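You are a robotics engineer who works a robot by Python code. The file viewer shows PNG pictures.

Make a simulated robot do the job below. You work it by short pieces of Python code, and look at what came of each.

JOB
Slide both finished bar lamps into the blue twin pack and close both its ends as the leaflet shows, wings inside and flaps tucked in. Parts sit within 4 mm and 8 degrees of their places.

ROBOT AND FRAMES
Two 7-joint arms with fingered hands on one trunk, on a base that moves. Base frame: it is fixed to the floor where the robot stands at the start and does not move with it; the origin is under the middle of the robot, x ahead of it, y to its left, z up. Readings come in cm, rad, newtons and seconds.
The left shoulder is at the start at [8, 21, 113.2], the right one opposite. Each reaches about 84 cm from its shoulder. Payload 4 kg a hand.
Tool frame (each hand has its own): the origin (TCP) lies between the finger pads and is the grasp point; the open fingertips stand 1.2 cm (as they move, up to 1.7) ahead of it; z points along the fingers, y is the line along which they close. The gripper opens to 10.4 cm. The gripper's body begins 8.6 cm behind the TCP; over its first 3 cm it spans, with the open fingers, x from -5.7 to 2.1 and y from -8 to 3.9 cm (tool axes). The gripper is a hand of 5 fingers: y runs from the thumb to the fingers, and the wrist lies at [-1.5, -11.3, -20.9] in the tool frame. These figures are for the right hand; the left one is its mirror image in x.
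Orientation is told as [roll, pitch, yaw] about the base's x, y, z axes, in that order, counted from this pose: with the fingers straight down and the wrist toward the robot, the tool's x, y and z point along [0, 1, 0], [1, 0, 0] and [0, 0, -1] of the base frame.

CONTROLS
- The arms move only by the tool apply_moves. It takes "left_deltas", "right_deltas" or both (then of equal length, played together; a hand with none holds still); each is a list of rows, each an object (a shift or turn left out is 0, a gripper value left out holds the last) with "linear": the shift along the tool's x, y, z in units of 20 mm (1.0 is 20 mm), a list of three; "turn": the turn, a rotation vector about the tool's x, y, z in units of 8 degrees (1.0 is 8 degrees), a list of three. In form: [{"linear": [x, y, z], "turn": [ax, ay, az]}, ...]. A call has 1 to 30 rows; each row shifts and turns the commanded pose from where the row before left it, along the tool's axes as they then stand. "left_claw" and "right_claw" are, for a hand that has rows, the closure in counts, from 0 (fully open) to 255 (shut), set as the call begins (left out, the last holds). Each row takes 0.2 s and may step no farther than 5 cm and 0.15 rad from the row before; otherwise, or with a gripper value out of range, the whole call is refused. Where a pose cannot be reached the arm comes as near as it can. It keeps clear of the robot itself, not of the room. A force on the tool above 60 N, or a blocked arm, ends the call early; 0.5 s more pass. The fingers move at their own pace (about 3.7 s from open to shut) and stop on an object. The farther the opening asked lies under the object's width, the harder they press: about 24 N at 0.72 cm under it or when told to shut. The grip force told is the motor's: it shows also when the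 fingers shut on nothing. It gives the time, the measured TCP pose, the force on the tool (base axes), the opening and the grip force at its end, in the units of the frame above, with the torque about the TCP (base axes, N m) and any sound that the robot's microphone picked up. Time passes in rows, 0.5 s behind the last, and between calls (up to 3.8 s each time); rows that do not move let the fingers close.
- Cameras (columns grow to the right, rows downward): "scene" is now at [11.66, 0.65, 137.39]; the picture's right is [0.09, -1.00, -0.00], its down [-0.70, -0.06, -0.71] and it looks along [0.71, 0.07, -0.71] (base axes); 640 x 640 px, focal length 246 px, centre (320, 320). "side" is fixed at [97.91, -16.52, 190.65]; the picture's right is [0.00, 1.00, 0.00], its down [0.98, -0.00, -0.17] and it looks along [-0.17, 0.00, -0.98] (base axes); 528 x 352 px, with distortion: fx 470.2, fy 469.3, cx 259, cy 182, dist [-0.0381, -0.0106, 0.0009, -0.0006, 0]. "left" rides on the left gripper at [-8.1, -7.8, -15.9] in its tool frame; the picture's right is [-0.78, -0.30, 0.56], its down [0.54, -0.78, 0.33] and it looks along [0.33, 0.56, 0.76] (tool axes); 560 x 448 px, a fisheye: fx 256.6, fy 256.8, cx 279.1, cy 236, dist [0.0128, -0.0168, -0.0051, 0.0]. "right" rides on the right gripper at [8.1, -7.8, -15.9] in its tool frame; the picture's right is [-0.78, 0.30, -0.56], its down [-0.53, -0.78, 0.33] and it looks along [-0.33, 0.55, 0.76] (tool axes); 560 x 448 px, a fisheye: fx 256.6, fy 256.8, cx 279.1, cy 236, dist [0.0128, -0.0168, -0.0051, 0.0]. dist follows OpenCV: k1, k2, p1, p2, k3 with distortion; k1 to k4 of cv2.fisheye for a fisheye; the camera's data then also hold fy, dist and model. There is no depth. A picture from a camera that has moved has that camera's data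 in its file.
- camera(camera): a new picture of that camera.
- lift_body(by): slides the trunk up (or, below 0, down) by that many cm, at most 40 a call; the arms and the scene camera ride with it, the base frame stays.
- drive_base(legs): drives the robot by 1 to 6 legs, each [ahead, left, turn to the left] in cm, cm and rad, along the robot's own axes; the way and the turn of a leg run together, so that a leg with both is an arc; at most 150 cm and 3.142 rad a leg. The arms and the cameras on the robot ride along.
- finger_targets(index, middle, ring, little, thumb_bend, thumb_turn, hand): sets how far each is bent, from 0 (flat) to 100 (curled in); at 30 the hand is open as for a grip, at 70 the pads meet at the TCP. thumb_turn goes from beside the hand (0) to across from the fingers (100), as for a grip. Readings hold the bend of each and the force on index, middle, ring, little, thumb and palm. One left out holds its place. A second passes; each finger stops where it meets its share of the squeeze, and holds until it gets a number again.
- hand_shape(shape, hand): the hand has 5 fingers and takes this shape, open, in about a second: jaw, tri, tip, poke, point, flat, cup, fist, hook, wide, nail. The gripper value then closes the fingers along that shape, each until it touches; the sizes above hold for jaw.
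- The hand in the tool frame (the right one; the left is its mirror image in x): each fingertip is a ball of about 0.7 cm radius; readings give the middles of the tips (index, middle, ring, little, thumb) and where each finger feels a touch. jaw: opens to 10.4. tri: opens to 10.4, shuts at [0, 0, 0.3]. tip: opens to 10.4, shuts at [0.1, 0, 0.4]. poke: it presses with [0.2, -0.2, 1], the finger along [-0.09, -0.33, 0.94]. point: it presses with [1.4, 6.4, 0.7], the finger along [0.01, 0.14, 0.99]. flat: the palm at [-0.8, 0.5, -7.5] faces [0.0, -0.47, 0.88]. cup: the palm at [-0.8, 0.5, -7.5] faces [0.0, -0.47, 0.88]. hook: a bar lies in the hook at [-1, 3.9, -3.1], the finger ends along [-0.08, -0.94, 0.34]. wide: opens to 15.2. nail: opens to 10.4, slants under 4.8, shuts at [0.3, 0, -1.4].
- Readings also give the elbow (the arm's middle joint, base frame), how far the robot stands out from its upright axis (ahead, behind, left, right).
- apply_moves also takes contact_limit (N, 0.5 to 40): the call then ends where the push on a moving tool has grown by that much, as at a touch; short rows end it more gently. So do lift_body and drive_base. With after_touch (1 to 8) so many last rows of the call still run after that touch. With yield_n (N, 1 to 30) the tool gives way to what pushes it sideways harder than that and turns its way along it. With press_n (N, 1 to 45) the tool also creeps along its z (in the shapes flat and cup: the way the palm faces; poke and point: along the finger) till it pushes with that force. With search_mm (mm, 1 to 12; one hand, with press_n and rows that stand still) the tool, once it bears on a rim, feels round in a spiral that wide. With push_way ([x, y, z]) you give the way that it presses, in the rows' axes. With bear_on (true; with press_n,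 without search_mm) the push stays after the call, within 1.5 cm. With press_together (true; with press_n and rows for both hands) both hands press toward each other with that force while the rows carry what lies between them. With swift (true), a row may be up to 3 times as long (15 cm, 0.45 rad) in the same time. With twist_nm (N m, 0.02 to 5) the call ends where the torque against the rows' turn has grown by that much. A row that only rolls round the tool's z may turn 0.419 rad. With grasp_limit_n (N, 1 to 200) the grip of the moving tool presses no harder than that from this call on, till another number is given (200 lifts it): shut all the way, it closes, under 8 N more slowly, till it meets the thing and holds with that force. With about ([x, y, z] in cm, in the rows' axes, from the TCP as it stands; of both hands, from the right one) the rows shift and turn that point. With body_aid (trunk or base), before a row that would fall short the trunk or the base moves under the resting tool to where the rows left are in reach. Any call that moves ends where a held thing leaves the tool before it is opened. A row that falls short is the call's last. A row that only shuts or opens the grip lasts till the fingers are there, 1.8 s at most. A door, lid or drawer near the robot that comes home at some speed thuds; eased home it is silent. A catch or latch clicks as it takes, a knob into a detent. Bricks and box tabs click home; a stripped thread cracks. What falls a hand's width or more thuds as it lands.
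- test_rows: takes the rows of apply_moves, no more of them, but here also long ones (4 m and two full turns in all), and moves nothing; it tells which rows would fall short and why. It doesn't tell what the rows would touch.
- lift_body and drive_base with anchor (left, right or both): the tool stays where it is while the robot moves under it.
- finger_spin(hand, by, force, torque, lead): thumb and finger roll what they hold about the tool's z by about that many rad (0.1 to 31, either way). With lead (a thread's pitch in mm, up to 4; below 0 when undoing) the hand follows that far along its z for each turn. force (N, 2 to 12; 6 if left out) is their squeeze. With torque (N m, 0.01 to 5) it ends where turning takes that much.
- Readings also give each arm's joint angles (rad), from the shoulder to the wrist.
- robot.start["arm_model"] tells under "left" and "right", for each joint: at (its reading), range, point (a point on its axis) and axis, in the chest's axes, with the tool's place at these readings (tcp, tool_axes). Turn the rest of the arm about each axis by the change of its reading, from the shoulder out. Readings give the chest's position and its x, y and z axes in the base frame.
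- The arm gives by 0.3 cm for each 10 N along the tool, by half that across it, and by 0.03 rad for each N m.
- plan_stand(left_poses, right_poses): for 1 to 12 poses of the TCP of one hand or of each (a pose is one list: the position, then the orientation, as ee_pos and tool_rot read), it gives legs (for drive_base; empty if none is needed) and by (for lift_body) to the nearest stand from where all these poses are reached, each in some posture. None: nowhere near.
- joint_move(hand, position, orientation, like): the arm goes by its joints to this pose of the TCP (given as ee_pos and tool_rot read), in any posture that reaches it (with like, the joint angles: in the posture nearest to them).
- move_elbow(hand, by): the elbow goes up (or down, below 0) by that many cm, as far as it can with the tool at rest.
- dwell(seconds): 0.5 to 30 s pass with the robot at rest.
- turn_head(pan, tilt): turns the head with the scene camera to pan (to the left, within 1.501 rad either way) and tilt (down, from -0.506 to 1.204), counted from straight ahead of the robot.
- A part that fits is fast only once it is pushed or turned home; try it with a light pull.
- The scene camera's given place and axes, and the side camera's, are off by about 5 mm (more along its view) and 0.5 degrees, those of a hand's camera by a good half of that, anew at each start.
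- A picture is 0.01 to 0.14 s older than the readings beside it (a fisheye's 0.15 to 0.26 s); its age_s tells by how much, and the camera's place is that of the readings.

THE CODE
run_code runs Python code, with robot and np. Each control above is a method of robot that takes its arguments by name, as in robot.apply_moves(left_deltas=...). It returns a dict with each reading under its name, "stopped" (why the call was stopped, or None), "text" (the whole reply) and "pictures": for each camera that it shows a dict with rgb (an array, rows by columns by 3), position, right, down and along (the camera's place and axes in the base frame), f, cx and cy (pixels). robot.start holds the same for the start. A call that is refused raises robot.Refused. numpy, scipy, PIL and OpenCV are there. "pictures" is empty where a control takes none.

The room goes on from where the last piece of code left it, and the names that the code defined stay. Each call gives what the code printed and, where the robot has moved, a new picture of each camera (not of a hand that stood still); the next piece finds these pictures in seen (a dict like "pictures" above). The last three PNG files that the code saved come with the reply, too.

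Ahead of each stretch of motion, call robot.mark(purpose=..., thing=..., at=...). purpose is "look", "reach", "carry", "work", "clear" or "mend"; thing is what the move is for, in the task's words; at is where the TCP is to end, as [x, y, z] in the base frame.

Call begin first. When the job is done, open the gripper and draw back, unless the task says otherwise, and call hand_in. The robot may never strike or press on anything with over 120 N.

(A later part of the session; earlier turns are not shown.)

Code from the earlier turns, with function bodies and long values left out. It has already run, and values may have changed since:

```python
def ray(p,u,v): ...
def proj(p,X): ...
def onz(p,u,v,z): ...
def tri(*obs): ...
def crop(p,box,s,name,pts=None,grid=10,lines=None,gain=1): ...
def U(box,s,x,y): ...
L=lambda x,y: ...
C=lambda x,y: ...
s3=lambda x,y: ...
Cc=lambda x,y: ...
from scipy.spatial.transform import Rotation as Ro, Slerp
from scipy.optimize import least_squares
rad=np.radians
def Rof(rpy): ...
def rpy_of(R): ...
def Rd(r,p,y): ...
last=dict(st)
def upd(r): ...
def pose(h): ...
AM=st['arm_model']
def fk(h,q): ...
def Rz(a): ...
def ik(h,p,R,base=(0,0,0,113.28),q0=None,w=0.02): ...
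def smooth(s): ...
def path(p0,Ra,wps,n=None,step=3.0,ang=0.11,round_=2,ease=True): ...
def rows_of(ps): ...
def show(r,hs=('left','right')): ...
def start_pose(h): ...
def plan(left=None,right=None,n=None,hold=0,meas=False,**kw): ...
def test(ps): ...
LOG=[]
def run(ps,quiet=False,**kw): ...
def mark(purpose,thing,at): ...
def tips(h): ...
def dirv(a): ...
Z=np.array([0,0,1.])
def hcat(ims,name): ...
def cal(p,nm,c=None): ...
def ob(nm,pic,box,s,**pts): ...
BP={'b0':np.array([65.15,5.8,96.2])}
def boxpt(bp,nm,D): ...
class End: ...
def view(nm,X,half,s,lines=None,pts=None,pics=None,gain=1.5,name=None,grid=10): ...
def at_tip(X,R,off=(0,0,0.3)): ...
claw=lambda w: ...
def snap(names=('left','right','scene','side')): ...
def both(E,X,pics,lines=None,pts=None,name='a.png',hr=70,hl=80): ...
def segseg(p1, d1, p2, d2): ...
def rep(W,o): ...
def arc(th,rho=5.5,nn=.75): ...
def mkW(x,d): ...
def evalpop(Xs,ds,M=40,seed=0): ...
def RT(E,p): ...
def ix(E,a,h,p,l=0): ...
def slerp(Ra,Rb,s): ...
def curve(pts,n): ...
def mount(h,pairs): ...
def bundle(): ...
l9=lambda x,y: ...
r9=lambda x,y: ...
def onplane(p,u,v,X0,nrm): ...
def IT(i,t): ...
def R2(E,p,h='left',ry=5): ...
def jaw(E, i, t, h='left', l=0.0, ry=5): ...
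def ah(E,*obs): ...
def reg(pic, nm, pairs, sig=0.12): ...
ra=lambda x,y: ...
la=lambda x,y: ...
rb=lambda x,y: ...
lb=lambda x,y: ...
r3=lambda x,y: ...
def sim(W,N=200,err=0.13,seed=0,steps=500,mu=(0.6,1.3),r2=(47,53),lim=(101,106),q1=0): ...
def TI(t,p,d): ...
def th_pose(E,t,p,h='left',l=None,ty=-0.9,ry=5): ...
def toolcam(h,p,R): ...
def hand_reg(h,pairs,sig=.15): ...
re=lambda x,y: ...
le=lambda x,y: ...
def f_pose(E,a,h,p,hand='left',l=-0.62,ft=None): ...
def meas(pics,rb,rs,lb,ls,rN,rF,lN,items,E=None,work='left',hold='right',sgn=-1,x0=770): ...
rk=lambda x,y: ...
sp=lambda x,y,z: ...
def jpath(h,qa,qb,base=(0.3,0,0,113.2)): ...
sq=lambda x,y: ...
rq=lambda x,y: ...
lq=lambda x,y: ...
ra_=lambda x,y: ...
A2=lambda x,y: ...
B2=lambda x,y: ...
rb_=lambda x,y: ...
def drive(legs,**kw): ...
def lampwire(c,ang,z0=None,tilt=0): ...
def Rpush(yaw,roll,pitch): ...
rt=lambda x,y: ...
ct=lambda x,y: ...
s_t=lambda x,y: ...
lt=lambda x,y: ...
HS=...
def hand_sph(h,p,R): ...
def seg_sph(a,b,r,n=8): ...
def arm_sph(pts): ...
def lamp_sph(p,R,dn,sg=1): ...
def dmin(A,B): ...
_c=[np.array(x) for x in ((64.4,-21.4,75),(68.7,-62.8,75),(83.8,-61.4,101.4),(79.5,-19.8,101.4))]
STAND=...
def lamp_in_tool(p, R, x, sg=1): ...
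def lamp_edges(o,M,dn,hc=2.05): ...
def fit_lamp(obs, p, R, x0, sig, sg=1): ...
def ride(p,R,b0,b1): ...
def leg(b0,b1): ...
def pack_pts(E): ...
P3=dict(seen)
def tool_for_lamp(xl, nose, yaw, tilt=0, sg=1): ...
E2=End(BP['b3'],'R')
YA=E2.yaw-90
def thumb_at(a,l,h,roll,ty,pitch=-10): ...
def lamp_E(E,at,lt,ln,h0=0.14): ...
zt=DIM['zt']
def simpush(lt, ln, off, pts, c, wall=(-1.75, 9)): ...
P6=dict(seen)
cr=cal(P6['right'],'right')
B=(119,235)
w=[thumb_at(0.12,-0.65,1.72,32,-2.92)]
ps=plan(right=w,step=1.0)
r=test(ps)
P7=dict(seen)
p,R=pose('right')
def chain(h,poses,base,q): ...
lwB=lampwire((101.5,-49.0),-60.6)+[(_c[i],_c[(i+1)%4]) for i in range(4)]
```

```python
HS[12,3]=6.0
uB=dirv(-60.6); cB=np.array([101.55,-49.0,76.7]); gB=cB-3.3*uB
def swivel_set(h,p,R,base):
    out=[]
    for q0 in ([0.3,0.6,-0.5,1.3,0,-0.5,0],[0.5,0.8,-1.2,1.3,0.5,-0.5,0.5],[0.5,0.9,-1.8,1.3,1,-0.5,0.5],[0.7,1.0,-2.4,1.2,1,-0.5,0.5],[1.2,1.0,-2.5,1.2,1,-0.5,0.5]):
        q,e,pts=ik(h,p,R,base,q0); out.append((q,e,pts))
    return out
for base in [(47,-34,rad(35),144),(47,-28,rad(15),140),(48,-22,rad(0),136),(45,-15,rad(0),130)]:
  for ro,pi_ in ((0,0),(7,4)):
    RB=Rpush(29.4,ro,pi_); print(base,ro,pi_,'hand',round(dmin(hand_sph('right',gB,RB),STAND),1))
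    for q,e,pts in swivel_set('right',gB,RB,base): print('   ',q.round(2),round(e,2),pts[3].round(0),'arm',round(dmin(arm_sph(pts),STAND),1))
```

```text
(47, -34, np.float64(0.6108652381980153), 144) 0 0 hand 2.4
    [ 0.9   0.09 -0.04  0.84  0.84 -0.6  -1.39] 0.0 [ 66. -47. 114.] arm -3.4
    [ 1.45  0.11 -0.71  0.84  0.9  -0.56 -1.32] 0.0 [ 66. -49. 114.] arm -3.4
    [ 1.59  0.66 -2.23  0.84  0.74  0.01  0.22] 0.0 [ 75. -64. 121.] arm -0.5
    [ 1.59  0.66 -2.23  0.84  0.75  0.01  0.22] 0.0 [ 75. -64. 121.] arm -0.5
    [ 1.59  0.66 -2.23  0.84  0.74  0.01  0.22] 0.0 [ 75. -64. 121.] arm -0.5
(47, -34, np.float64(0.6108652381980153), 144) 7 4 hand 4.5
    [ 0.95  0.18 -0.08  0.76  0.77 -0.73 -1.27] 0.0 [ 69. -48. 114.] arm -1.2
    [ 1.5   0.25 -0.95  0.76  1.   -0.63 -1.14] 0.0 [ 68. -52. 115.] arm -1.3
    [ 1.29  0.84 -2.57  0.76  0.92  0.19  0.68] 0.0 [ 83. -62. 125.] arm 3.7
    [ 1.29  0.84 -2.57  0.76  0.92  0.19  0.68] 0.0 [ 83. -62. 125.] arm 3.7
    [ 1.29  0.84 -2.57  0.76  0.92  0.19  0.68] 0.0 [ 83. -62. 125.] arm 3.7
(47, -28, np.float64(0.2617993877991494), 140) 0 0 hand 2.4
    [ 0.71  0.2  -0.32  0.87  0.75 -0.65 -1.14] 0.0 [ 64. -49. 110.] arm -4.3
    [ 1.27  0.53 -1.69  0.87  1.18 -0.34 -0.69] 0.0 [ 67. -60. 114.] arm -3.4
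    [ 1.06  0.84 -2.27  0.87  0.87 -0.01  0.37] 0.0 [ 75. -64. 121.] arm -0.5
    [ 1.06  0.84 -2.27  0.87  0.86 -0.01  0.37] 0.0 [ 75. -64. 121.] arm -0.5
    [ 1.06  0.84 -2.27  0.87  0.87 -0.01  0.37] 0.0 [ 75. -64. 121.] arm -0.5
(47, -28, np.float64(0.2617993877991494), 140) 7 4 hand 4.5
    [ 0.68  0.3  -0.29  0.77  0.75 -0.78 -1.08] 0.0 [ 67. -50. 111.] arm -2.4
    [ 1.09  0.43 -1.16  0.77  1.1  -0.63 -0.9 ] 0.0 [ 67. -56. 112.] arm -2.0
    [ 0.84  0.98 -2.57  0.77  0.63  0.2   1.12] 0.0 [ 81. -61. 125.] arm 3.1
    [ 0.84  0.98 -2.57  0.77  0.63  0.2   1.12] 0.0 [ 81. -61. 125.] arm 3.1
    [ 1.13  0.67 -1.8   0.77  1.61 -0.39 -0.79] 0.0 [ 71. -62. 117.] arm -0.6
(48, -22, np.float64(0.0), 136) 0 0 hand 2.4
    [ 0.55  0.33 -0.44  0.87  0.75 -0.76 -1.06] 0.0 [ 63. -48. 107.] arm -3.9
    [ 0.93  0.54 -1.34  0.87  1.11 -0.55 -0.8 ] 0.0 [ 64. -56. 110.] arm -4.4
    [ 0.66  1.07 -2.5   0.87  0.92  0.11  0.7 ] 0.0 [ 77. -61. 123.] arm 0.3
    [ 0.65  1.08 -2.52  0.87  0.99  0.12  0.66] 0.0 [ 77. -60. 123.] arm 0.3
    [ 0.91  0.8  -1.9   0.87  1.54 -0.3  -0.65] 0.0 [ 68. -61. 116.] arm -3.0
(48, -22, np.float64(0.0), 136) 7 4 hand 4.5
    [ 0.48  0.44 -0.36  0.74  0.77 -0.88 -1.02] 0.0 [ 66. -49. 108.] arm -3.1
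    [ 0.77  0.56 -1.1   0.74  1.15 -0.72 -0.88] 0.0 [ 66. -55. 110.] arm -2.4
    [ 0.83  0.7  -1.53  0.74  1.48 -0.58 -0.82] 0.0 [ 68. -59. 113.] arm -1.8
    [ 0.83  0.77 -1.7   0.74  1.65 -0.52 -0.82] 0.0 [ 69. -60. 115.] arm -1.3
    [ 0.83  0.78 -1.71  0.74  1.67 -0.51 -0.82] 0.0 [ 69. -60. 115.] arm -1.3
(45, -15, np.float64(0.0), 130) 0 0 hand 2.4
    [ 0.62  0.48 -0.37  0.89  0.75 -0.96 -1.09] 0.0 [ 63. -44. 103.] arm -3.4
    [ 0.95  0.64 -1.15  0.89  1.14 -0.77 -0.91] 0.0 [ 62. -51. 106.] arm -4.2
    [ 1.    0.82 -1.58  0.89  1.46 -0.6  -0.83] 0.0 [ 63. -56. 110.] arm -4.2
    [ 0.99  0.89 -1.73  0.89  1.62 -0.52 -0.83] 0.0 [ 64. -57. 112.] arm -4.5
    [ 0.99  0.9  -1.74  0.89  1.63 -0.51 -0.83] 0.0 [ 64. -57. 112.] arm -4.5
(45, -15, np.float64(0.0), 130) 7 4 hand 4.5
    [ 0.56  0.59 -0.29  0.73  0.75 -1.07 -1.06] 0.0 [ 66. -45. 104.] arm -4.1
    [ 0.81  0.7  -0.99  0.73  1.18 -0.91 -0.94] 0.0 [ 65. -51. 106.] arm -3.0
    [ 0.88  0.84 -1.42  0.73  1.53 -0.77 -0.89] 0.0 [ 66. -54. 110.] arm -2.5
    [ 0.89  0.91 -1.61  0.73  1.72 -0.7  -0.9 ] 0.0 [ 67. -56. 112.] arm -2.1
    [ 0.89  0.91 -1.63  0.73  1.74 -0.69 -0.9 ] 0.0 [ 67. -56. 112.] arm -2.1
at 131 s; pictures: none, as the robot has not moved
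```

```python
nW=dirv(6.0); W0=np.array([116.2,-64.7,0])
def wall(S): return (-(S[:,:3]-W0)@nW-S[:,3]).min()
def sols(h,p,R,base,n=14,seed=0):
    rs=np.random.RandomState(seed); out=[]
    for i in range(n):
        q0=np.array([rs.uniform(-.5,1.2),rs.uniform(.2,1.3),rs.uniform(-2,.5),1.0,rs.uniform(-2.5,2.5),rs.choice([-1.3,1.3]),rs.uniform(-2.8,2.8)])
        if h=='left': q0*=[-1,1,-1,1,-1,1,-1]
        q,e,pts=ik(h,p,R,base,q0)
        if e<0.05: out.append((q,e,pts))
    return sorted(out,key=lambda s:(np.sign(s[0][5]),s[0][2]))
RBe=Rpush(209.4,14,5); gBe=cB-1.8*uB+RBe[:,1]*1.0; gBe[2]=76.75
S=hand_sph('right',gBe,RBe); print('wall',wall(S),S[12:14].round(1),'stand',dmin(S,STAND))
for base in [(48,-15,rad(10),132),(48,-15,rad(-10),128),(46,-25,rad(10),134)]:
    print(base)
    for q,e,pts in sols('right',gBe,RBe,base): print('   ',q.round(2),pts[3].round(0),'arm',round(dmin(arm_sph(pts),STAND),1))
```

```text
wall 2.563035779744512 [[104.7 -37.4  97.5   6. ]
 [107.6 -48.   95.6   2.6]] stand 16.021612914453186
(48, -15, np.float64(0.17453292519943295), 132)
    [ 0.28  0.65 -0.11  0.53 -0.4  -1.58  2.74] [ 76. -36. 107.] arm -0.5
    [-0.06  0.77  1.1   0.53 -1.34 -1.39  2.58] [ 79. -28. 110.] arm 2.3
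    [ 0.43  1.13 -2.57  0.53 -1.24  1.24 -0.03] [ 86. -42. 121.] arm 11.0
    [ 0.43  1.13 -2.57  0.53 -1.24  1.24 -0.03] [ 86. -42. 121.] arm 11.0
    [ 0.48  1.09 -2.36  0.53 -1.47  1.3  -0.02] [ 85. -44. 120.] arm 10.0
    [ 0.5   1.08 -2.28  0.53 -1.56  1.32 -0.02] [ 85. -44. 119.] arm 9.5
    [ 0.52  0.75 -0.97  0.53 -2.86  1.59 -0.22] [ 78. -42. 109.] arm 1.0
    [ 0.33  0.66 -0.27  0.53  2.86  1.59 -0.36] [ 76. -37. 107.] arm -0.4
    [ 0.27  0.65 -0.08  0.53  2.72  1.57 -0.4 ] [ 76. -36. 107.] arm -0.5
    [ 0.22  0.65  0.08  0.53  2.6   1.56 -0.43] [ 76. -35. 107.] arm -0.5
    [ 0.22  0.65  0.09  0.53  2.6   1.56 -0.43] [ 76. -35. 107.] arm -0.4
(48, -15, np.float64(-0.17453292519943295), 128)
(46, -25, np.float64(0.17453292519943295), 134)
    [ 0.03  0.9   0.02  0.03 -0.41 -1.42  3.  ] [ 80. -41. 114.] arm 4.6
    [ 0.01  0.9   0.88  0.03 -1.26 -1.41  2.99] [ 80. -39. 115.] arm 5.2
    [ 0.04  0.93 -2.57  0.03 -0.98  1.39 -0.12] [ 83. -42. 117.] arm 7.9
    [ 0.04  0.93 -2.38  0.03 -1.17  1.4  -0.12] [ 83. -42. 117.] arm 7.7
    [ 0.05  0.92 -2.14  0.03 -1.42  1.4  -0.11] [ 82. -43. 117.] arm 7.4
    [ 0.05  0.92 -2.13  0.03 -1.42  1.4  -0.11] [ 82. -43. 117.] arm 7.4
    [ 0.04  0.9  -0.69  0.03 -2.86  1.42 -0.13] [ 80. -43. 114.] arm 5.0
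    [ 0.03  0.9  -0.12  0.03  2.86  1.42 -0.14] [ 80. -41. 114.] arm 4.6
    [ 0.03  0.9   0.03  0.03  2.72  1.42 -0.14] [ 80. -41. 114.] arm 4.6
    [ 0.03  0.9   0.07  0.03  2.68  1.42 -0.14] [ 80. -41. 114.] arm 4.6
    [ 0.03  0.9   0.14  0.03  2.61  1.42 -0.14] [ 80. -41. 114.] arm 4.6
at 131 s; pictures: none, as the robot has not moved
```

```python
def ik_fix(h,p,R,base,q0,j,val):
    Rb=Rz(base[2]); c=np.array([base[0],base[1],base[3]])+Rb@np.array([.4,-.1,0])
    pl=Rb.T@(np.array(p)-c); Rl=Rb.T@R; rg=np.array(AM[h]['range']); q0=np.clip(q0,rg[:,0]+1e-3,rg[:,1]-1e-3)
    def f(q):
        a,b,_=fk(h,q); return np.r_[a-pl,20*Ro.from_matrix(b@Rl.T).as_rotvec(),10*(q[j]-val)]
    s=least_squares(f,q0,bounds=(rg[:,0],rg[:,1])); return s.x,np.linalg.norm(s.fun),fk(h,s.x)[2]@Rb.T+c
RB=Rpush(29.4,10,5); gB=cB-3.3*uB+dirv(29.4)*0.8
print('hand',dmin(hand_sph('right',gB,RB),STAND),wall(hand_sph('right',gB,RB)))
for base in [(48,-34,rad(35),145),(49,-35,rad(50),145),(48,-25,rad(35),143),(48,-20,rad(15),139),(48,-12,rad(0),133)]:
    print(base)
    for v in (-1.7,-2.0,-2.2,-2.4):
        q,e,pts=ik_fix('right',gB,RB,base,[1.2,.8,v,.8,1.5,-.3,-.7],2,v)
        o=chain('right',path(gB,RB,[(gB+[0,0,32],RB)],n=10,ease=False),base,q)
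        print('  ',q.round(2),round(e,2),pts[3].round(0),'arm',round(min(dmin(arm_sph(k[2]),STAND) for k in o),1),'top',o[-1][0].round(2),'dq',np.abs(np.diff([k[0] for k in o],axis=0)).max().round(2))
```

```text
hand 6.009310150700796 5.528627466260546
(48, -34, np.float64(0.6108652381980153), 145)
   [ 1.55  0.51 -1.7   0.65  1.71 -0.42 -1.11] 0.0 [ 74. -60. 119.] arm 1.3 top [ 1.87  1.32 -1.98  1.84  1.28 -0.69  0.19] dq 0.29
   [ 1.49  0.62 -2.    0.65  2.17 -0.31 -1.23] 0.0 [ 77. -62. 121.] arm 2.4 top [ 1.43  1.86 -2.54  1.84  2.86  0.01 -0.84] dq 0.43
   [ 1.41  0.69 -2.2   0.65  2.66 -0.25 -1.47] 0.0 [ 80. -62. 123.] arm 3.3 top [ 1.43  1.86 -2.54  1.84  2.86  0.01 -0.84] dq 0.21
   [ 1.37  0.75 -2.32  0.69  2.86 -0.2  -1.52] 0.99 [ 81. -62. 124.] arm 3.6 top [ 1.43  1.86 -2.54  1.84  2.86  0.01 -0.84] dq 0.21
(49, -35, np.float64(0.8726646259971648), 145)
   [ 1.87  0.53 -1.71  0.54  1.91 -0.55 -1.37] 1.84 [ 77. -56. 119.] arm 3.7 top [ 1.87  1.87 -2.55  1.91  2.86 -0.03 -0.98] dq 1.35
   [ 1.87  0.62 -2.03  0.6   2.28 -0.43 -1.42] 1.42 [ 79. -59. 121.] arm 3.7 top [ 1.87  1.87 -2.55  1.91  2.86 -0.03 -0.98] dq 1.35
   [ 1.87  0.69 -2.23  0.67  2.57 -0.34 -1.53] 0.79 [ 80. -60. 123.] arm 3.7 top [ 1.87  1.87 -2.55  1.91  2.86 -0.03 -0.98] dq 1.35
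   [ 1.85  0.75 -2.4   0.73 -0.14  0.27  1.36] 0.0 [ 81. -61. 124.] arm 3.9 top [ 1.87  1.87 -2.56  1.92 -1.12 -0.02  3.  ] dq 0.73
(48, -25, np.float64(0.6108652381980153), 143)
   [ 1.7   0.6  -1.7   0.61  1.84 -0.59 -1.31] 0.0 [ 73. -54. 119.] arm 1.1 top [ 1.87  1.72 -2.24  1.74  2.18 -0.4  -0.51] dq 0.21
   [ 1.65  0.71 -2.    0.61  2.26 -0.5  -1.41] 0.0 [ 75. -56. 121.] arm 2.1 top [ 1.82  1.77 -2.3   1.74  2.35 -0.35 -0.63] dq 0.21
   [ 1.59  0.77 -2.2   0.61  2.61 -0.45 -1.54] 0.0 [ 78. -57. 122.] arm 2.8 top [ 1.73  1.86 -2.43  1.74  2.79 -0.28 -0.98] dq 0.21
   [ 1.55  0.83 -2.35  0.64  2.86 -0.4  -1.62] 0.62 [ 79. -57. 124.] arm 3.3 top [ 1.72  1.87 -2.45  1.74  2.86 -0.27 -1.04] dq 0.21
(48, -20, np.float64(0.2617993877991494), 139)
   [ 1.21  0.72 -1.7   0.64  1.85 -0.6  -1.13] 0.0 [ 71. -56. 117.] arm 0.1 top [ 1.54  1.43 -1.77  1.61  1.72 -0.87 -0.24] dq 0.18
   [ 1.16  0.83 -2.    0.64  2.26 -0.5  -1.23] 0.0 [ 74. -57. 119.] arm 1.5 top [ 1.39  1.8  -2.17  1.61  2.34 -0.5  -0.52] dq 0.18
   [ 1.11  0.89 -2.2   0.64  2.61 -0.45 -1.35] 0.0 [ 76. -57. 121.] arm 2.3 top [ 1.28  1.92 -2.35  1.61  2.76 -0.41 -0.82] dq 0.18
   [ 1.07  0.95 -2.35  0.66  2.86 -0.41 -1.44] 0.57 [ 78. -57. 123.] arm 2.8 top [ 1.25  1.95 -2.39  1.61  2.86 -0.4  -0.9 ] dq 0.18
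(48, -12, np.float64(0.0), 133)
   [ 0.86  0.91 -1.7   0.54  2.02 -0.74 -1.15] 0.0 [ 70. -52. 115.] arm -0.8 top [ 1.18  1.58 -1.7   1.33  2.01 -1.   -0.45] dq 0.17
   [ 0.83  0.99 -2.    0.54  2.4  -0.67 -1.23] 0.0 [ 72. -53. 117.] arm 0.5 top [ 1.1   1.82 -2.03  1.33  2.45 -0.8  -0.65] dq 0.17
   [ 0.79  1.04 -2.2   0.54  2.68 -0.64 -1.31] 0.0 [ 74. -53. 119.] arm 1.4 top [ 1.02  1.94 -2.24  1.33  2.76 -0.73 -0.82] dq 0.17
   [ 0.77  1.09 -2.35  0.57  2.86 -0.6  -1.34] 0.66 [ 75. -53. 120.] arm 1.9 top [ 0.99  1.97 -2.3   1.33  2.86 -0.71 -0.88] dq 0.17
at 131 s; pictures: none, as the robot has not moved
```

```python
bA=np.array([11.97,7.37,-0.15]); O=np.zeros(3)
bB=np.array([70,-104,rad(72)]); bM=np.array([26,-92,rad(35)])
def rel(p,R,b): return ride(np.array(p,float),R,O,b)
RB=Rpush(29.4,2,3); gB=cB-3.5*uB+dirv(29.4)*0.5
trR=([35,-33,86],Rd(0,0,-43)); trL=([44,24,88],Rd(0,-20,-30))
p,R=start_pose('right'); pl,Rl=start_pose('left')
wr=[(p+E2.a*6+Z*1.0,slerp(R,Rd(0,0,YA),.25)),rel(*trR,bA)]
wl=[(pl+Z*0.3,Rl),(pl+Z*7.5,Rl),rel(*trL,bA)]
A=path(p,R,wr,n=18); Bp=path(pl,Rl,wl[1:],n=15); Bp=[Bp[0]]*3+Bp
oR=chain('right',A,(*bA,113.1),None); oL=chain('left',Bp,(*bA,113.1),None)
print(oR[-1][0].round(2),max(k[1] for k in oR),oR[-1][2][3].round(0),oL[-1][0].round(2),max(k[1] for k in oL),oL[-1][2][3].round(0))
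ps1={'left':Bp,'right':A}; test(ps1)
SR=np.r_[hand_sph('right',*A[-1]),arm_sph(oR[-1][2])]; SL=np.r_[hand_sph('left',*Bp[-1]),arm_sph(oL[-1][2])]
def along(b0,l,t):
    th=l[2]*t
    V=np.eye(2)*t if abs(th)<1e-6 else np.array([[np.sin(th),-(1-np.cos(th))],[1-np.cos(th),np.sin(th)]])/l[2]
    return np.r_[b0[:2]+Rz(b0[2])[:2,:2]@V@l[:2],b0[2]+th]
def mv(S,b0,b1): return np.c_[(S[:,:3]-[b0[0],b0[1],0])@Rz(b1[2]-b0[2]).T+[b1[0],b1[1],0],S[:,3]]
def check_drive(bs,SR,SL):
    for b0,b1 in zip(bs[:-1],bs[1:]):
        l=np.array(leg(b0,b1)); print('leg',l.round(2))
        for t in np.linspace(0,1,9):
            b=along(b0,l,t); print('  ',b.round(2),'leg',round(np.hypot(b[0]-68.6,b[1]+65.7),1),'R',round(dmin(mv(SR,bs[0],b),STAND),1),'L',round(dmin(mv(SL,bs[0],b),STAND),1),'wall',round(wall(mv(SR,bs[0],b)),1))
check_drive([bA,bM,bB],SR,SL)
A2=path(*rel(*trR,bB),[(gB+[0,0,8],RB),(gB,RB)],n=10); o=chain('right',A2,(*bB,113.1),oR[-1][0])
for (p,R),k in zip(A2,o): S=np.r_[hand_sph('right',p,R),arm_sph(k[2])]; print(p.round(0),k[0].round(2),round(k[1],2),k[2][3].round(0),round(dmin(S,STAND),1),round(wall(S),1))
```

```text
[ 1.62  0.86 -1.67  2.35  0.32 -1.8   1.17] 3.2162845367343647e-06 [ 10. -37.  94.] [-0.47  0.37  1.19  2.09  0.61 -1.82 -0.99] 4.8718672297444356e-06 [30. 19. 85.]
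n 18 every row is in reach
left fingertips at the last pose, as now bent (base frame): [[61.4, 21.9, 88.9], [62.4, 23.2, 88.9], [63.3, 24.6, 89.2], [64.5, 25.7, 90.6], [56.2, 26.8, 86.4]]
right fingertips at the last pose, as now bent (base frame): [[43.7, -32.3, 85.6], [42.4, -33.4, 85.6], [41.2, -34.4, 86.0], [40.0, -35.5, 87.2], [39.7, -28.2, 85.7]]
leg [  -9.26 -102.4     0.76]
   [11.97  7.37 -0.15] leg 92.4 R 23.0 L 43.0 wall 65.4
   [ 9.51 -5.24 -0.05] leg 84.5 R 22.9 L 36.7 wall 66.2
   [  8.26 -18.03   0.04] leg 76.9 R 22.0 L 30.6 wall 65.1
   [  8.23 -30.87   0.14] leg 69.7 R 20.3 L 25.2 wall 63.0
   [  9.42 -43.67   0.23] leg 63.2 R 18.2 L 21.2 wall 60.1
   [ 11.82 -56.29   0.33] leg 57.6 R 19.2 L 19.6 wall 56.3
   [ 15.4  -68.62   0.42] leg 53.3 R 23.1 L 19.9 wall 51.8
   [ 20.15 -80.56   0.52] leg 50.7 R 25.9 L 20.2 wall 46.4
   [ 26.   -92.     0.61] leg 50.1 R 29.0 L 19.7 wall 40.4
leg [ 16.82 -43.26   0.65]
   [ 26.   -92.     0.61] leg 50.1 R 29.0 L 19.7 wall 40.4
   [ 30.95 -95.03   0.69] leg 47.7 R 27.1 L 18.8 wall 34.9
   [ 36.12 -97.64   0.77] leg 45.6 R 25.3 L 17.7 wall 29.5
   [ 41.49 -99.83   0.85] leg 43.6 R 23.7 L 16.6 wall 24.2
   [  47.02 -101.58    0.93] leg 41.9 R 22.2 L 15.3 wall 18.7
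   [  52.68 -102.88    1.01] leg 40.4 R 21.0 L 14.0 wall 13.4
   [  58.41 -103.72    1.1 ] leg 39.4 R 20.4 L 12.6 wall 8.3
   [  64.2  -104.09    1.18] leg 38.6 R 20.3 L 11.2 wall 3.4
   [  70.   -104.      1.26] leg 38.3 R 20.8 L 9.8 wall -1.2
[112. -81.  86.] [ 1.62  0.86 -1.67  2.35  0.32 -1.8   1.17] 0.0 [ 113. -113.   94.] 20.8 -1.2
[111. -78.  86.] [ 1.41  0.85 -1.59  2.27  0.3  -1.86  1.24] 0.0 [ 115. -108.   93.] 17.7 -0.4
[110. -74.  86.] [ 1.2   0.86 -1.51  2.17  0.3  -1.9   1.31] 0.0 [ 115. -103.   94.] 14.6 -1.0
[108. -69.  86.] [ 0.99  0.89 -1.42  2.03  0.31 -1.91  1.38] 0.0 [115. -98.  94.] 11.5 -1.6
[107. -65.  85.] [ 0.79  0.94 -1.34  1.87  0.34 -1.89  1.43] 0.0 [115. -94.  95.] 9.2 -1.6
[105. -60.  85.] [ 0.61  1.   -1.28  1.68  0.36 -1.84  1.46] 0.0 [113. -89.  96.] 8.1 -0.8
[103. -55.  85.] [ 0.44  1.06 -1.22  1.47  0.39 -1.77  1.47] 0.0 [112. -85.  98.] 6.1 0.7
[102. -50.  84.] [ 0.3   1.11 -1.19  1.26  0.41 -1.69  1.47] 0.0 [109. -82.  99.] 5.0 2.6
[101. -47.  83.] [ 0.2   1.13 -1.18  1.08  0.41 -1.6   1.47] 0.0 [107. -80. 100.] 4.0 4.4
[100. -46.  80.] [ 0.15  1.12 -1.19  0.97  0.4  -1.51  1.49] 0.0 [106. -80.  99.] 3.3 5.7
[100. -46.  77.] [ 0.12  1.08 -1.2   0.9   0.38 -1.43  1.51] 0.0 [105. -80.  98.] 3.8 6.5
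at 131 s; pictures: scene, side
```

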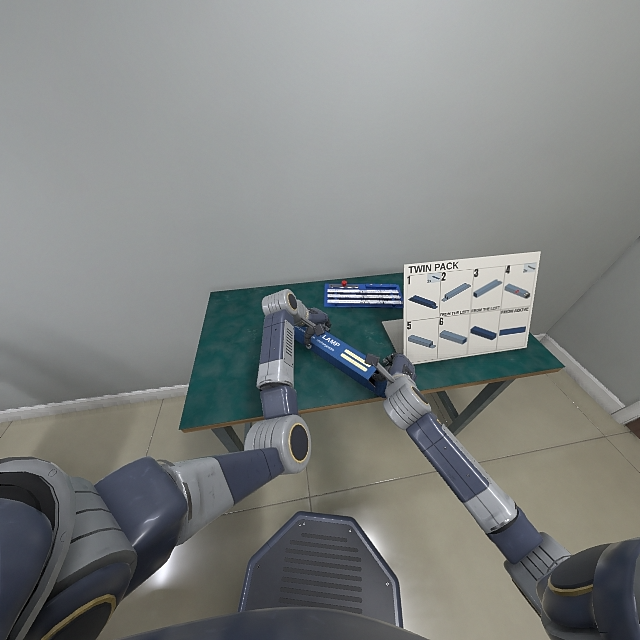

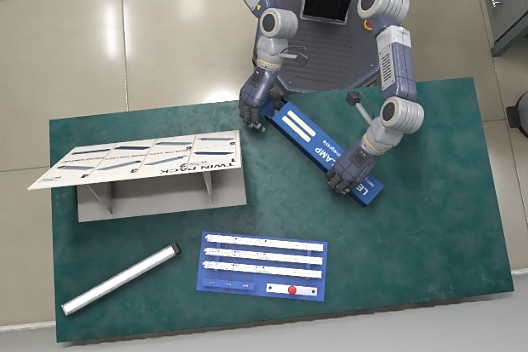

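```python
bB=np.array([65,-103,rad(76)]); bM=np.array([29,-88,rad(38)])
RB=Rpush(29.4,3,4); gB=cB-3.4*uB+dirv(29.4)*0.5
trR=([39,-27,85],Rd(0,0,-44)); trL=([45,22,88],Rd(0,-20,-30))
p,R=start_pose('right'); pl,Rl=start_pose('left')
wr=[(p+E2.a*6+Z*1.0,slerp(R,Rd(0,0,YA),.25)),rel(*trR,bA)]
A=path(p,R,wr,n=14); Bp=path(pl,Rl,[(pl+Z*7.5,Rl),rel(*trL,bA)],n=12); Bp=[Bp[0]]*2+Bp
oR=chain('right',A,(*bA,113.1),None); oL=chain('left',Bp,(*bA,113.1),None)
print(oR[-1][0].round(2),oR[-1][2][3].round(0),oL[-1][0].round(2),min(dmin(hand_sph('right',*a),hand_sph('left',*b)) for a,b in zip(A,Bp)))
ps1={'left':Bp,'right':A}; test(ps1)
SR=np.r_[hand_sph('right',*A[-1]),arm_sph(oR[-1][2])]; SL=np.r_[hand_sph('left',*Bp[-1]),arm_sph(oL[-1][2])]
check_drive([bA,bM,bB],SR,SL)
A2=path(*rel(*trR,bB),[(gB+[1,0,7],RB),(gB,RB)],n=10); o=chain('right',A2,(*bB,113.1),oR[-1][0])
for (p,R),k in zip(A2,o): S=np.r_[hand_sph('right',p,R),arm_sph(k[2])]; print(p.round(0),k[0].round(2),round(k[1],2),k[2][3].round(0),round(dmin(S,STAND),1),round(wall(S),1))
# second insertion and closing from candidate stands
YB=E2.yaw+90; Ec=End([*(np.array(BP['b3'][:2])+E2.a[:2]*6.3),E2.yaw],'R')
for bC in [np.array([13,-20,rad(10)]),np.array([16,-26,rad(20)]),np.array([14,-14,rad(10)])]:
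    print(bC); q=oR[-1][0]; cur=rel([42,-27,88],Rd(0,0,-30),bC)
    for nm,w in [('pre',(E2(24,1.5,3),Rd(0,0,YB))),('in',(E2(7.8,1.5,2),Rd(0,0,YB))),('behind',(E2(23,4,2),Rpush(YB,-12,-10))),('home',(E2(0,4,2),Rpush(YB,-30,-10))),('wings',(Ec(2,0,2),Rpush(YB,-45,0))),('t58',(Ec(3,0,1),R2(Ec,58,'right'))),('t75',(Ec(1,0,4),R2(Ec,75,'right')))]:
        o=chain('right',path(*cur,[w],n=14),(*bC,113.1),q); q=o[-1][0]; cur=w
        print('  ',nm,q.round(2),round(max(k[1] for k in o),2),o[-1][2][3].round(0),'stand',round(dmin(np.r_[hand_sph('right',*w),arm_sph(o[-1][2])],STAND),1))
    print('   L',ik('left',E2(-15,0,2.6),Rd(0,0,YA),(*bC,113.1))[:2])
```

```text
[ 1.21  0.72 -1.55  2.23  0.14 -1.97  1.28] [ 19. -34.  91.] [-0.55  0.35  1.16  2.09  0.59 -1.75 -0.93] 9.191924446344693
n 14 every row is in reach
left fingertips at the last pose, as now bent (base frame): [[62.1, 19.8, 88.9], [63.1, 21.1, 88.9], [64.0, 22.5, 89.2], [65.2, 23.5, 90.6], [56.9, 24.7, 86.4]]
right fingertips at the last pose, as now bent (base frame): [[48.6, -27.0, 84.6], [47.2, -28.0, 84.6], [45.9, -29.0, 85.0], [44.8, -30.1, 86.2], [44.6, -22.8, 84.7]]
leg [ -7.95 -99.28   0.81]
   [11.97  7.37 -0.15] leg 92.4 R 17.9 L 40.8 wall 59.8
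   [ 9.75 -4.88 -0.05] leg 84.6 R 17.7 L 35.1 wall 60.9
   [  8.79 -17.28   0.05] leg 77.0 R 16.8 L 29.4 wall 59.7
   [  9.09 -29.72   0.15] leg 69.5 R 15.2 L 24.3 wall 57.7
   [ 10.65 -42.07   0.26] leg 62.6 R 12.8 L 20.2 wall 54.9
   [ 13.46 -54.19   0.36] leg 56.3 R 10.1 L 18.1 wall 51.3
   [ 17.48 -65.97   0.46] leg 51.1 R 11.1 L 17.7 wall 46.9
   [ 22.68 -77.28   0.56] leg 47.4 R 15.7 L 17.8 wall 41.9
   [ 29.   -88.     0.66] leg 45.4 R 16.5 L 17.1 wall 36.2
leg [  7.16 -39.07   0.66]
   [ 29.   -88.     0.66] leg 45.4 R 16.5 L 17.1 wall 36.2
   [ 32.84 -91.14   0.75] leg 43.9 R 15.0 L 17.2 wall 32.6
   [ 36.94 -93.95   0.83] leg 42.4 R 13.4 L 17.2 wall 29.1
   [ 41.25 -96.41   0.91] leg 41.1 R 11.9 L 17.0 wall 25.5
   [ 45.74 -98.51   0.99] leg 40.0 R 10.4 L 16.8 wall 22.0
   [  50.4  -100.23    1.08] leg 39.0 R 9.1 L 16.6 wall 18.5
   [  55.19 -101.56    1.16] leg 38.3 R 7.8 L 16.2 wall 15.2
   [  60.06 -102.48    1.24] leg 37.8 R 6.9 L 15.7 wall 11.6
   [  65.   -103.      1.33] leg 37.5 R 6.5 L 15.1 wall 6.5
[101. -72.  85.] [ 1.21  0.72 -1.55  2.23  0.14 -1.97  1.28] 0.0 [ 107. -100.   91.] 6.5 6.5
[101. -69.  85.] [ 1.09  0.75 -1.47  2.14  0.17 -1.95  1.29] 0.0 [108. -97.  91.] 4.6 6.0
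[101. -66.  85.] [ 0.98  0.78 -1.39  2.03  0.2  -1.93  1.31] 0.0 [108. -95.  92.] 3.3 5.6
[101. -63.  85.] [ 0.87  0.83 -1.31  1.9   0.23 -1.89  1.33] 0.0 [108. -92.  93.] 3.4 5.2
[101. -59.  84.] [ 0.76  0.88 -1.25  1.76  0.27 -1.83  1.35] 0.0 [108. -90.  94.] 4.1 5.1
[101. -55.  84.] [ 0.66  0.94 -1.19  1.6   0.3  -1.77  1.35] 0.0 [107. -87.  95.] 4.0 5.3
[101. -51.  84.] [ 0.56  1.   -1.15  1.43  0.33 -1.7   1.35] 0.0 [106. -84.  96.] 4.4 5.8
[101. -48.  83.] [ 0.47  1.04 -1.12  1.27  0.35 -1.62  1.35] 0.0 [105. -82.  97.] 4.7 5.8
[101. -47.  81.] [ 0.42  1.04 -1.11  1.16  0.35 -1.55  1.36] 0.0 [104. -81.  97.] 4.5 5.7
[101. -46.  79.] [ 0.39  1.02 -1.13  1.1   0.33 -1.49  1.37] 0.0 [104. -81.  97.] 4.1 6.0
[100. -46.  77.] [ 0.37  0.99 -1.14  1.05  0.31 -1.44  1.4 ] 0.0 [103. -81.  96.] 4.3 6.3
[ 13.   -20.     0.17]
   pre [ 1.12  0.99 -1.78  1.91  1.59 -1.47 -1.39] 0.0 [ 38. -61.  97.] stand 17.4
   in [ 0.48  1.05 -1.49  1.33  1.69 -1.41 -1.44] 0.0 [ 49. -49.  98.] stand 6.2
   behind [ 1.31  0.87 -1.87  1.9   1.64 -1.38 -1.69] 0.0 [ 33. -61.  94.] stand 17.1
   home [ 0.53  0.87 -1.4   1.31  1.74 -1.13 -1.94] 0.0 [ 45. -49.  94.] stand 4.8
   wings [ 1.21  0.69 -1.73  1.74  1.51 -1.02 -2.12] 0.0 [ 33. -57.  90.] stand 7.2
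   t58 [ 1.87  0.56 -2.42  1.57  2.86 -0.56 -2.49] 2.45 [ 21. -56.  89.] stand 7.0
   t75 [ 1.87  0.34 -2.3   1.3   2.86 -1.01 -2.61] 2.83 [ 22. -50.  85.] stand 8.0
   L (array([-0.42,  0.8 ,  0.73,  1.12,  0.08, -1.48, -1.14]), np.float64(1.2484161341360563e-05))
[ 16.   -26.     0.35]
   pre [ 1.23  0.99 -1.93  2.08  1.49 -1.29 -1.16] 0.0 [ 46. -64.  97.] stand 17.4
   in [ 0.62  1.03 -1.56  1.5   1.63 -1.3  -1.24] 0.0 [ 55. -52.  98.] stand 6.2
   behind [ 1.45  0.92 -2.09  2.07  1.54 -1.13 -1.51] 0.0 [ 41. -65.  96.] stand 17.1
   home [ 0.69  0.84 -1.52  1.48  1.63 -0.98 -1.75] 0.0 [ 51. -52.  93.] stand 4.8
   wings [ 1.38  0.77 -1.99  1.91  1.36 -0.77 -1.89] 0.0 [ 40. -62.  92.] stand 7.2
   t58 [ 1.87  0.62 -2.46  1.7   2.86 -0.37 -2.45] 6.27 [ 31. -62.  90.] stand 7.0
   t75 [ 1.87  0.32 -2.27  1.23  2.86 -1.1  -2.67] 6.85 [ 30. -54.  85.] stand 8.0
   L (array([-0.43,  0.86,  0.69,  1.01,  0.1 , -1.5 , -1.23]), np.float64(1.5467410376531154e-05))
[ 14.   -14.     0.17]
   pre [ 1.37  1.01 -1.83  1.96  1.61 -1.55 -1.55] 0.0 [ 33. -58.  98.] stand 17.4
   in [ 0.7   1.03 -1.54  1.47  1.67 -1.47 -1.49] 0.0 [ 47. -48.  98.] stand 6.2
   behind [ 1.55  0.92 -1.92  1.93  1.69 -1.49 -1.84] 0.0 [ 29. -57.  95.] stand 17.1
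   home [ 0.76  0.84 -1.47  1.43  1.73 -1.22 -1.99] 0.0 [ 43. -47.  93.] stand 4.8
   wings [ 1.47  0.71 -1.8   1.78  1.58 -1.16 -2.26] 0.0 [ 29. -53.  91.] stand 7.2
   t58 [ 1.87  0.7  -2.37  1.56  2.86 -0.71 -2.39] 3.48 [ 22. -53.  91.] stand 7.0
   t75 [ 1.87  0.45 -2.23  1.26  2.86 -1.16 -2.52] 3.8 [ 22. -47.  87.] stand 8.0
   L (array([-0.56,  0.75,  0.71,  1.19,  0.07, -1.44, -1.01]), np.float64(9.22472876934776e-06))
at 131 s; pictures: scene, side
```

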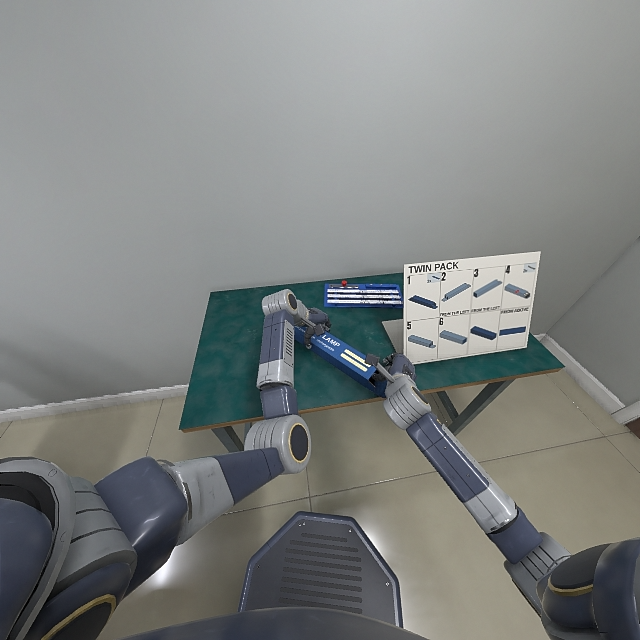

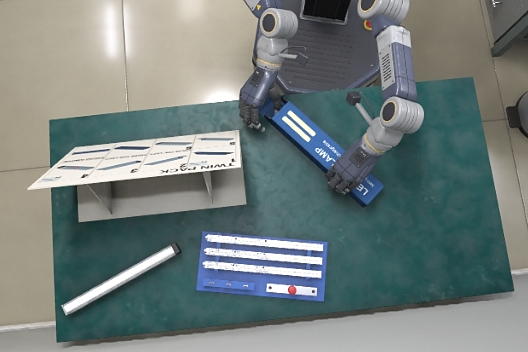

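```python
bB=np.array([64,-103.5,rad(75)])
trR=([39,-29,83],Rd(0,-4,-40))
p,R=start_pose('right')
wr=[(p+E2.a*6+Z*1.0,slerp(R,Rd(0,0,YA),.25)),rel(*trR,bA)]
A=path(p,R,wr,n=14); ps1={'left':Bp,'right':A}; r=test(ps1)
if r['text'].startswith('every row'):
    mark('clear','first bar lamp and the twin pack',wr[-1][0])
    run(ps1,left_claw=claw(9.2),right_claw=claw(5.2))
```

```text
n 14 every row is in reach
left fingertips at the last pose, as now bent (base frame): [[62.1, 19.8, 88.9], [63.1, 21.1, 88.9], [64.0, 22.5, 89.2], [65.2, 23.5, 90.6], [56.9, 24.7, 86.4]]
right fingertips at the last pose, as now bent (base frame): [[48.4, -28.8, 82.8], [47.1, -30.0, 82.8], [45.9, -31.0, 83.2], [44.8, -32.1, 84.4], [44.2, -25.0, 82.5]]
left err [0.1  0.07 0.19] [ 0.24 -0.04 -0.06]
right err [-0.26  0.24 -0.21] [ 0.23 -0.02  0.25]
t 134.7 stopped: None
left pos [59.85, 22.47, 88.19] rot [  0.2 -19.9 -38.7] F [1.0, -0.3, 0.0] T [-0.02, -0.01, 0.01] w 9.14 gf 0.0 ff [0.1, 0.0, 0.1, 0.1, 0.1, 0.0] q [-0.52, 0.379, 1.154, 2.084, 0.569, -1.772, -0.955] elb [29.81, 18.84, 84.82]
right pos [45.94, -26.89, 82.79] rot [  0.2  -3.8 -48.4] F [-0.4, 0.3, 0.6] T [0.0, -0.01, 0.0] w 5.11 gf 0.1 ff [0.0, 0.1, 0.1, 0.0, 0.0, 0.0] q [1.436, 0.731, -1.789, 2.25, 0.047, -1.765, 1.246] elb [14.44, -35.05, 91.12]
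  | left joints allow a turn about the tool's z of: [3.491, -4.712]
  | right joints allow a turn about the tool's z of: [0.349, -4.538]
  | robot x, y, heading: [11.97, 7.37, -0.15]
  | chest position: [11.92, 6.99, 113.02]
at 135 s; pictures: scene, right, left, side
```

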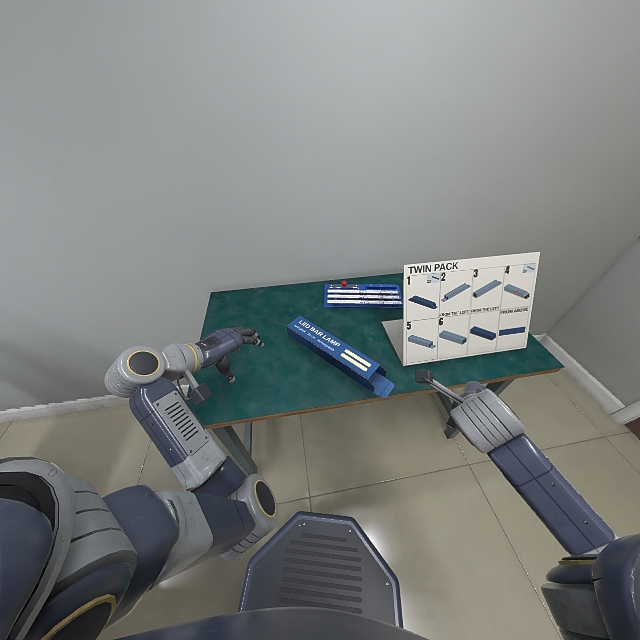

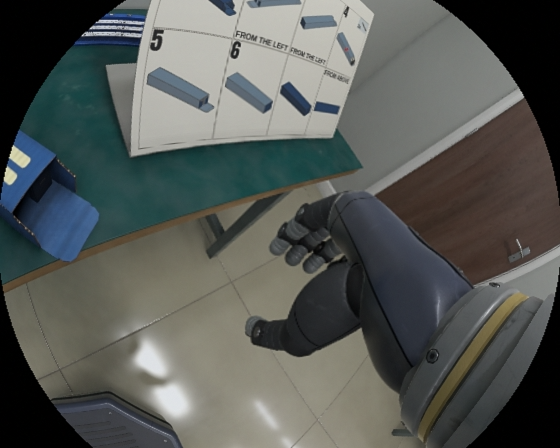

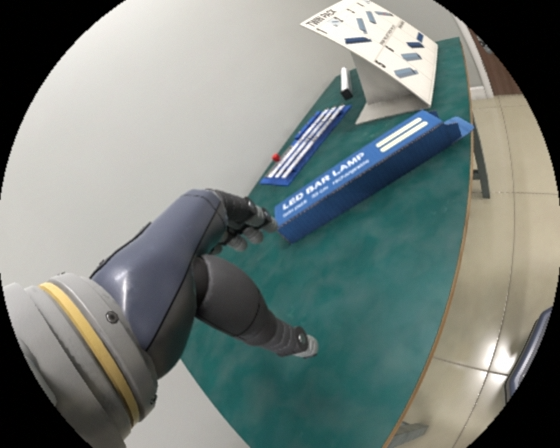

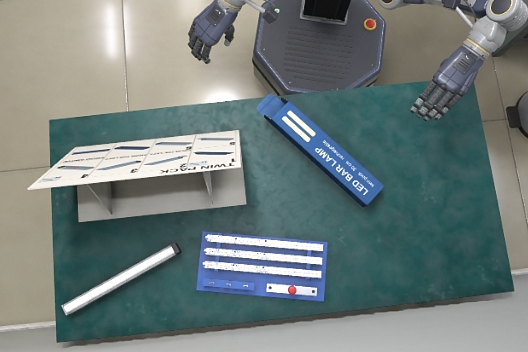

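```python
P8=dict(seen)
lw=lamp_E(E2,-0.65,-1.45,-1.5)[:4:]+lamp_E(E2,-0.65,-1.45,-1.5)[4:8]+E2.wire(body=False)
hcat([view('right',E2(1,0,2),50,8,lines=None,pics=P8,gain=2.6),view('right',E2(1,0,2),50,8,lines=lw[4:],pics=P8,gain=2.6)],'a.png')
foot=[]
for b0,b1 in ((bA,bM),(bM,bB)):
    l=np.array(leg(b0,b1))
    for t in (0.33,0.66,1):
        b=along(b0,l,t); c=[np.r_[b[:2],0]+33*dirv(a) for a in range(0,361,30)]; foot+=list(zip(c[:-1],c[1:]))
hcat([crop(cal(P8[k],k),(0,0,560,448),1.5,None,lines=foot,grid=0,gain=1.3) for k in ('right','left')],'b.png')
print(onz(cal(P8['right'],'right'),395,432,0))
SR=np.r_[hand_sph('right',*pose('right')),[np.r_[last['right_elbow'],6.5]]]; SL=np.r_[hand_sph('left',*pose('left')),[np.r_[last['left_elbow'],6.5]]]
check_drive([bA,bM,bB],SR,SL)
```

```text
right box (-3, 148, 97, 248) s 8
right box (-3, 148, 97, 248) s 8
[ -87.81 -128.62    0.  ]
leg [ -7.95 -99.28   0.81]
   [11.97  7.37 -0.15] leg 92.4 R 17.5 L 40.8 wall 61.9
   [ 9.75 -4.88 -0.05] leg 84.6 R 17.2 L 35.1 wall 61.4
   [  8.79 -17.28   0.05] leg 77.0 R 16.1 L 29.5 wall 60.1
   [  9.09 -29.72   0.15] leg 69.5 R 14.3 L 24.4 wall 58.0
   [ 10.65 -42.07   0.26] leg 62.6 R 11.8 L 20.3 wall 55.0
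   [ 13.46 -54.19   0.36] leg 56.3 R 9.5 L 18.2 wall 51.3
   [ 17.48 -65.97   0.46] leg 51.1 R 11.8 L 17.8 wall 46.8
   [ 22.68 -77.28   0.56] leg 47.4 R 16.8 L 17.9 wall 41.6
   [ 29.   -88.     0.66] leg 45.4 R 17.7 L 17.2 wall 35.8
leg [  6.51 -38.4    0.65]
   [ 29.   -88.     0.66] leg 45.4 R 17.7 L 17.2 wall 35.8
   [ 32.72 -91.13   0.74] leg 44.0 R 16.4 L 17.3 wall 32.3
   [ 36.69 -93.96   0.82] leg 42.6 R 15.1 L 17.3 wall 28.7
   [ 40.87 -96.45   0.91] leg 41.4 R 13.9 L 17.2 wall 24.9
   [ 45.24 -98.6    0.99] leg 40.4 R 12.7 L 17.0 wall 21.3
   [  49.76 -100.39    1.07] leg 39.5 R 11.7 L 16.7 wall 17.8
   [  54.42 -101.81    1.15] leg 38.8 R 10.8 L 16.4 wall 14.5
   [  59.18 -102.85    1.23] leg 38.3 R 10.1 L 15.9 wall 11.3
   [  64.   -103.5     1.31] leg 38.1 R 9.6 L 15.4 wall 7.5
at 135 s; pictures: a.png, b.png
```

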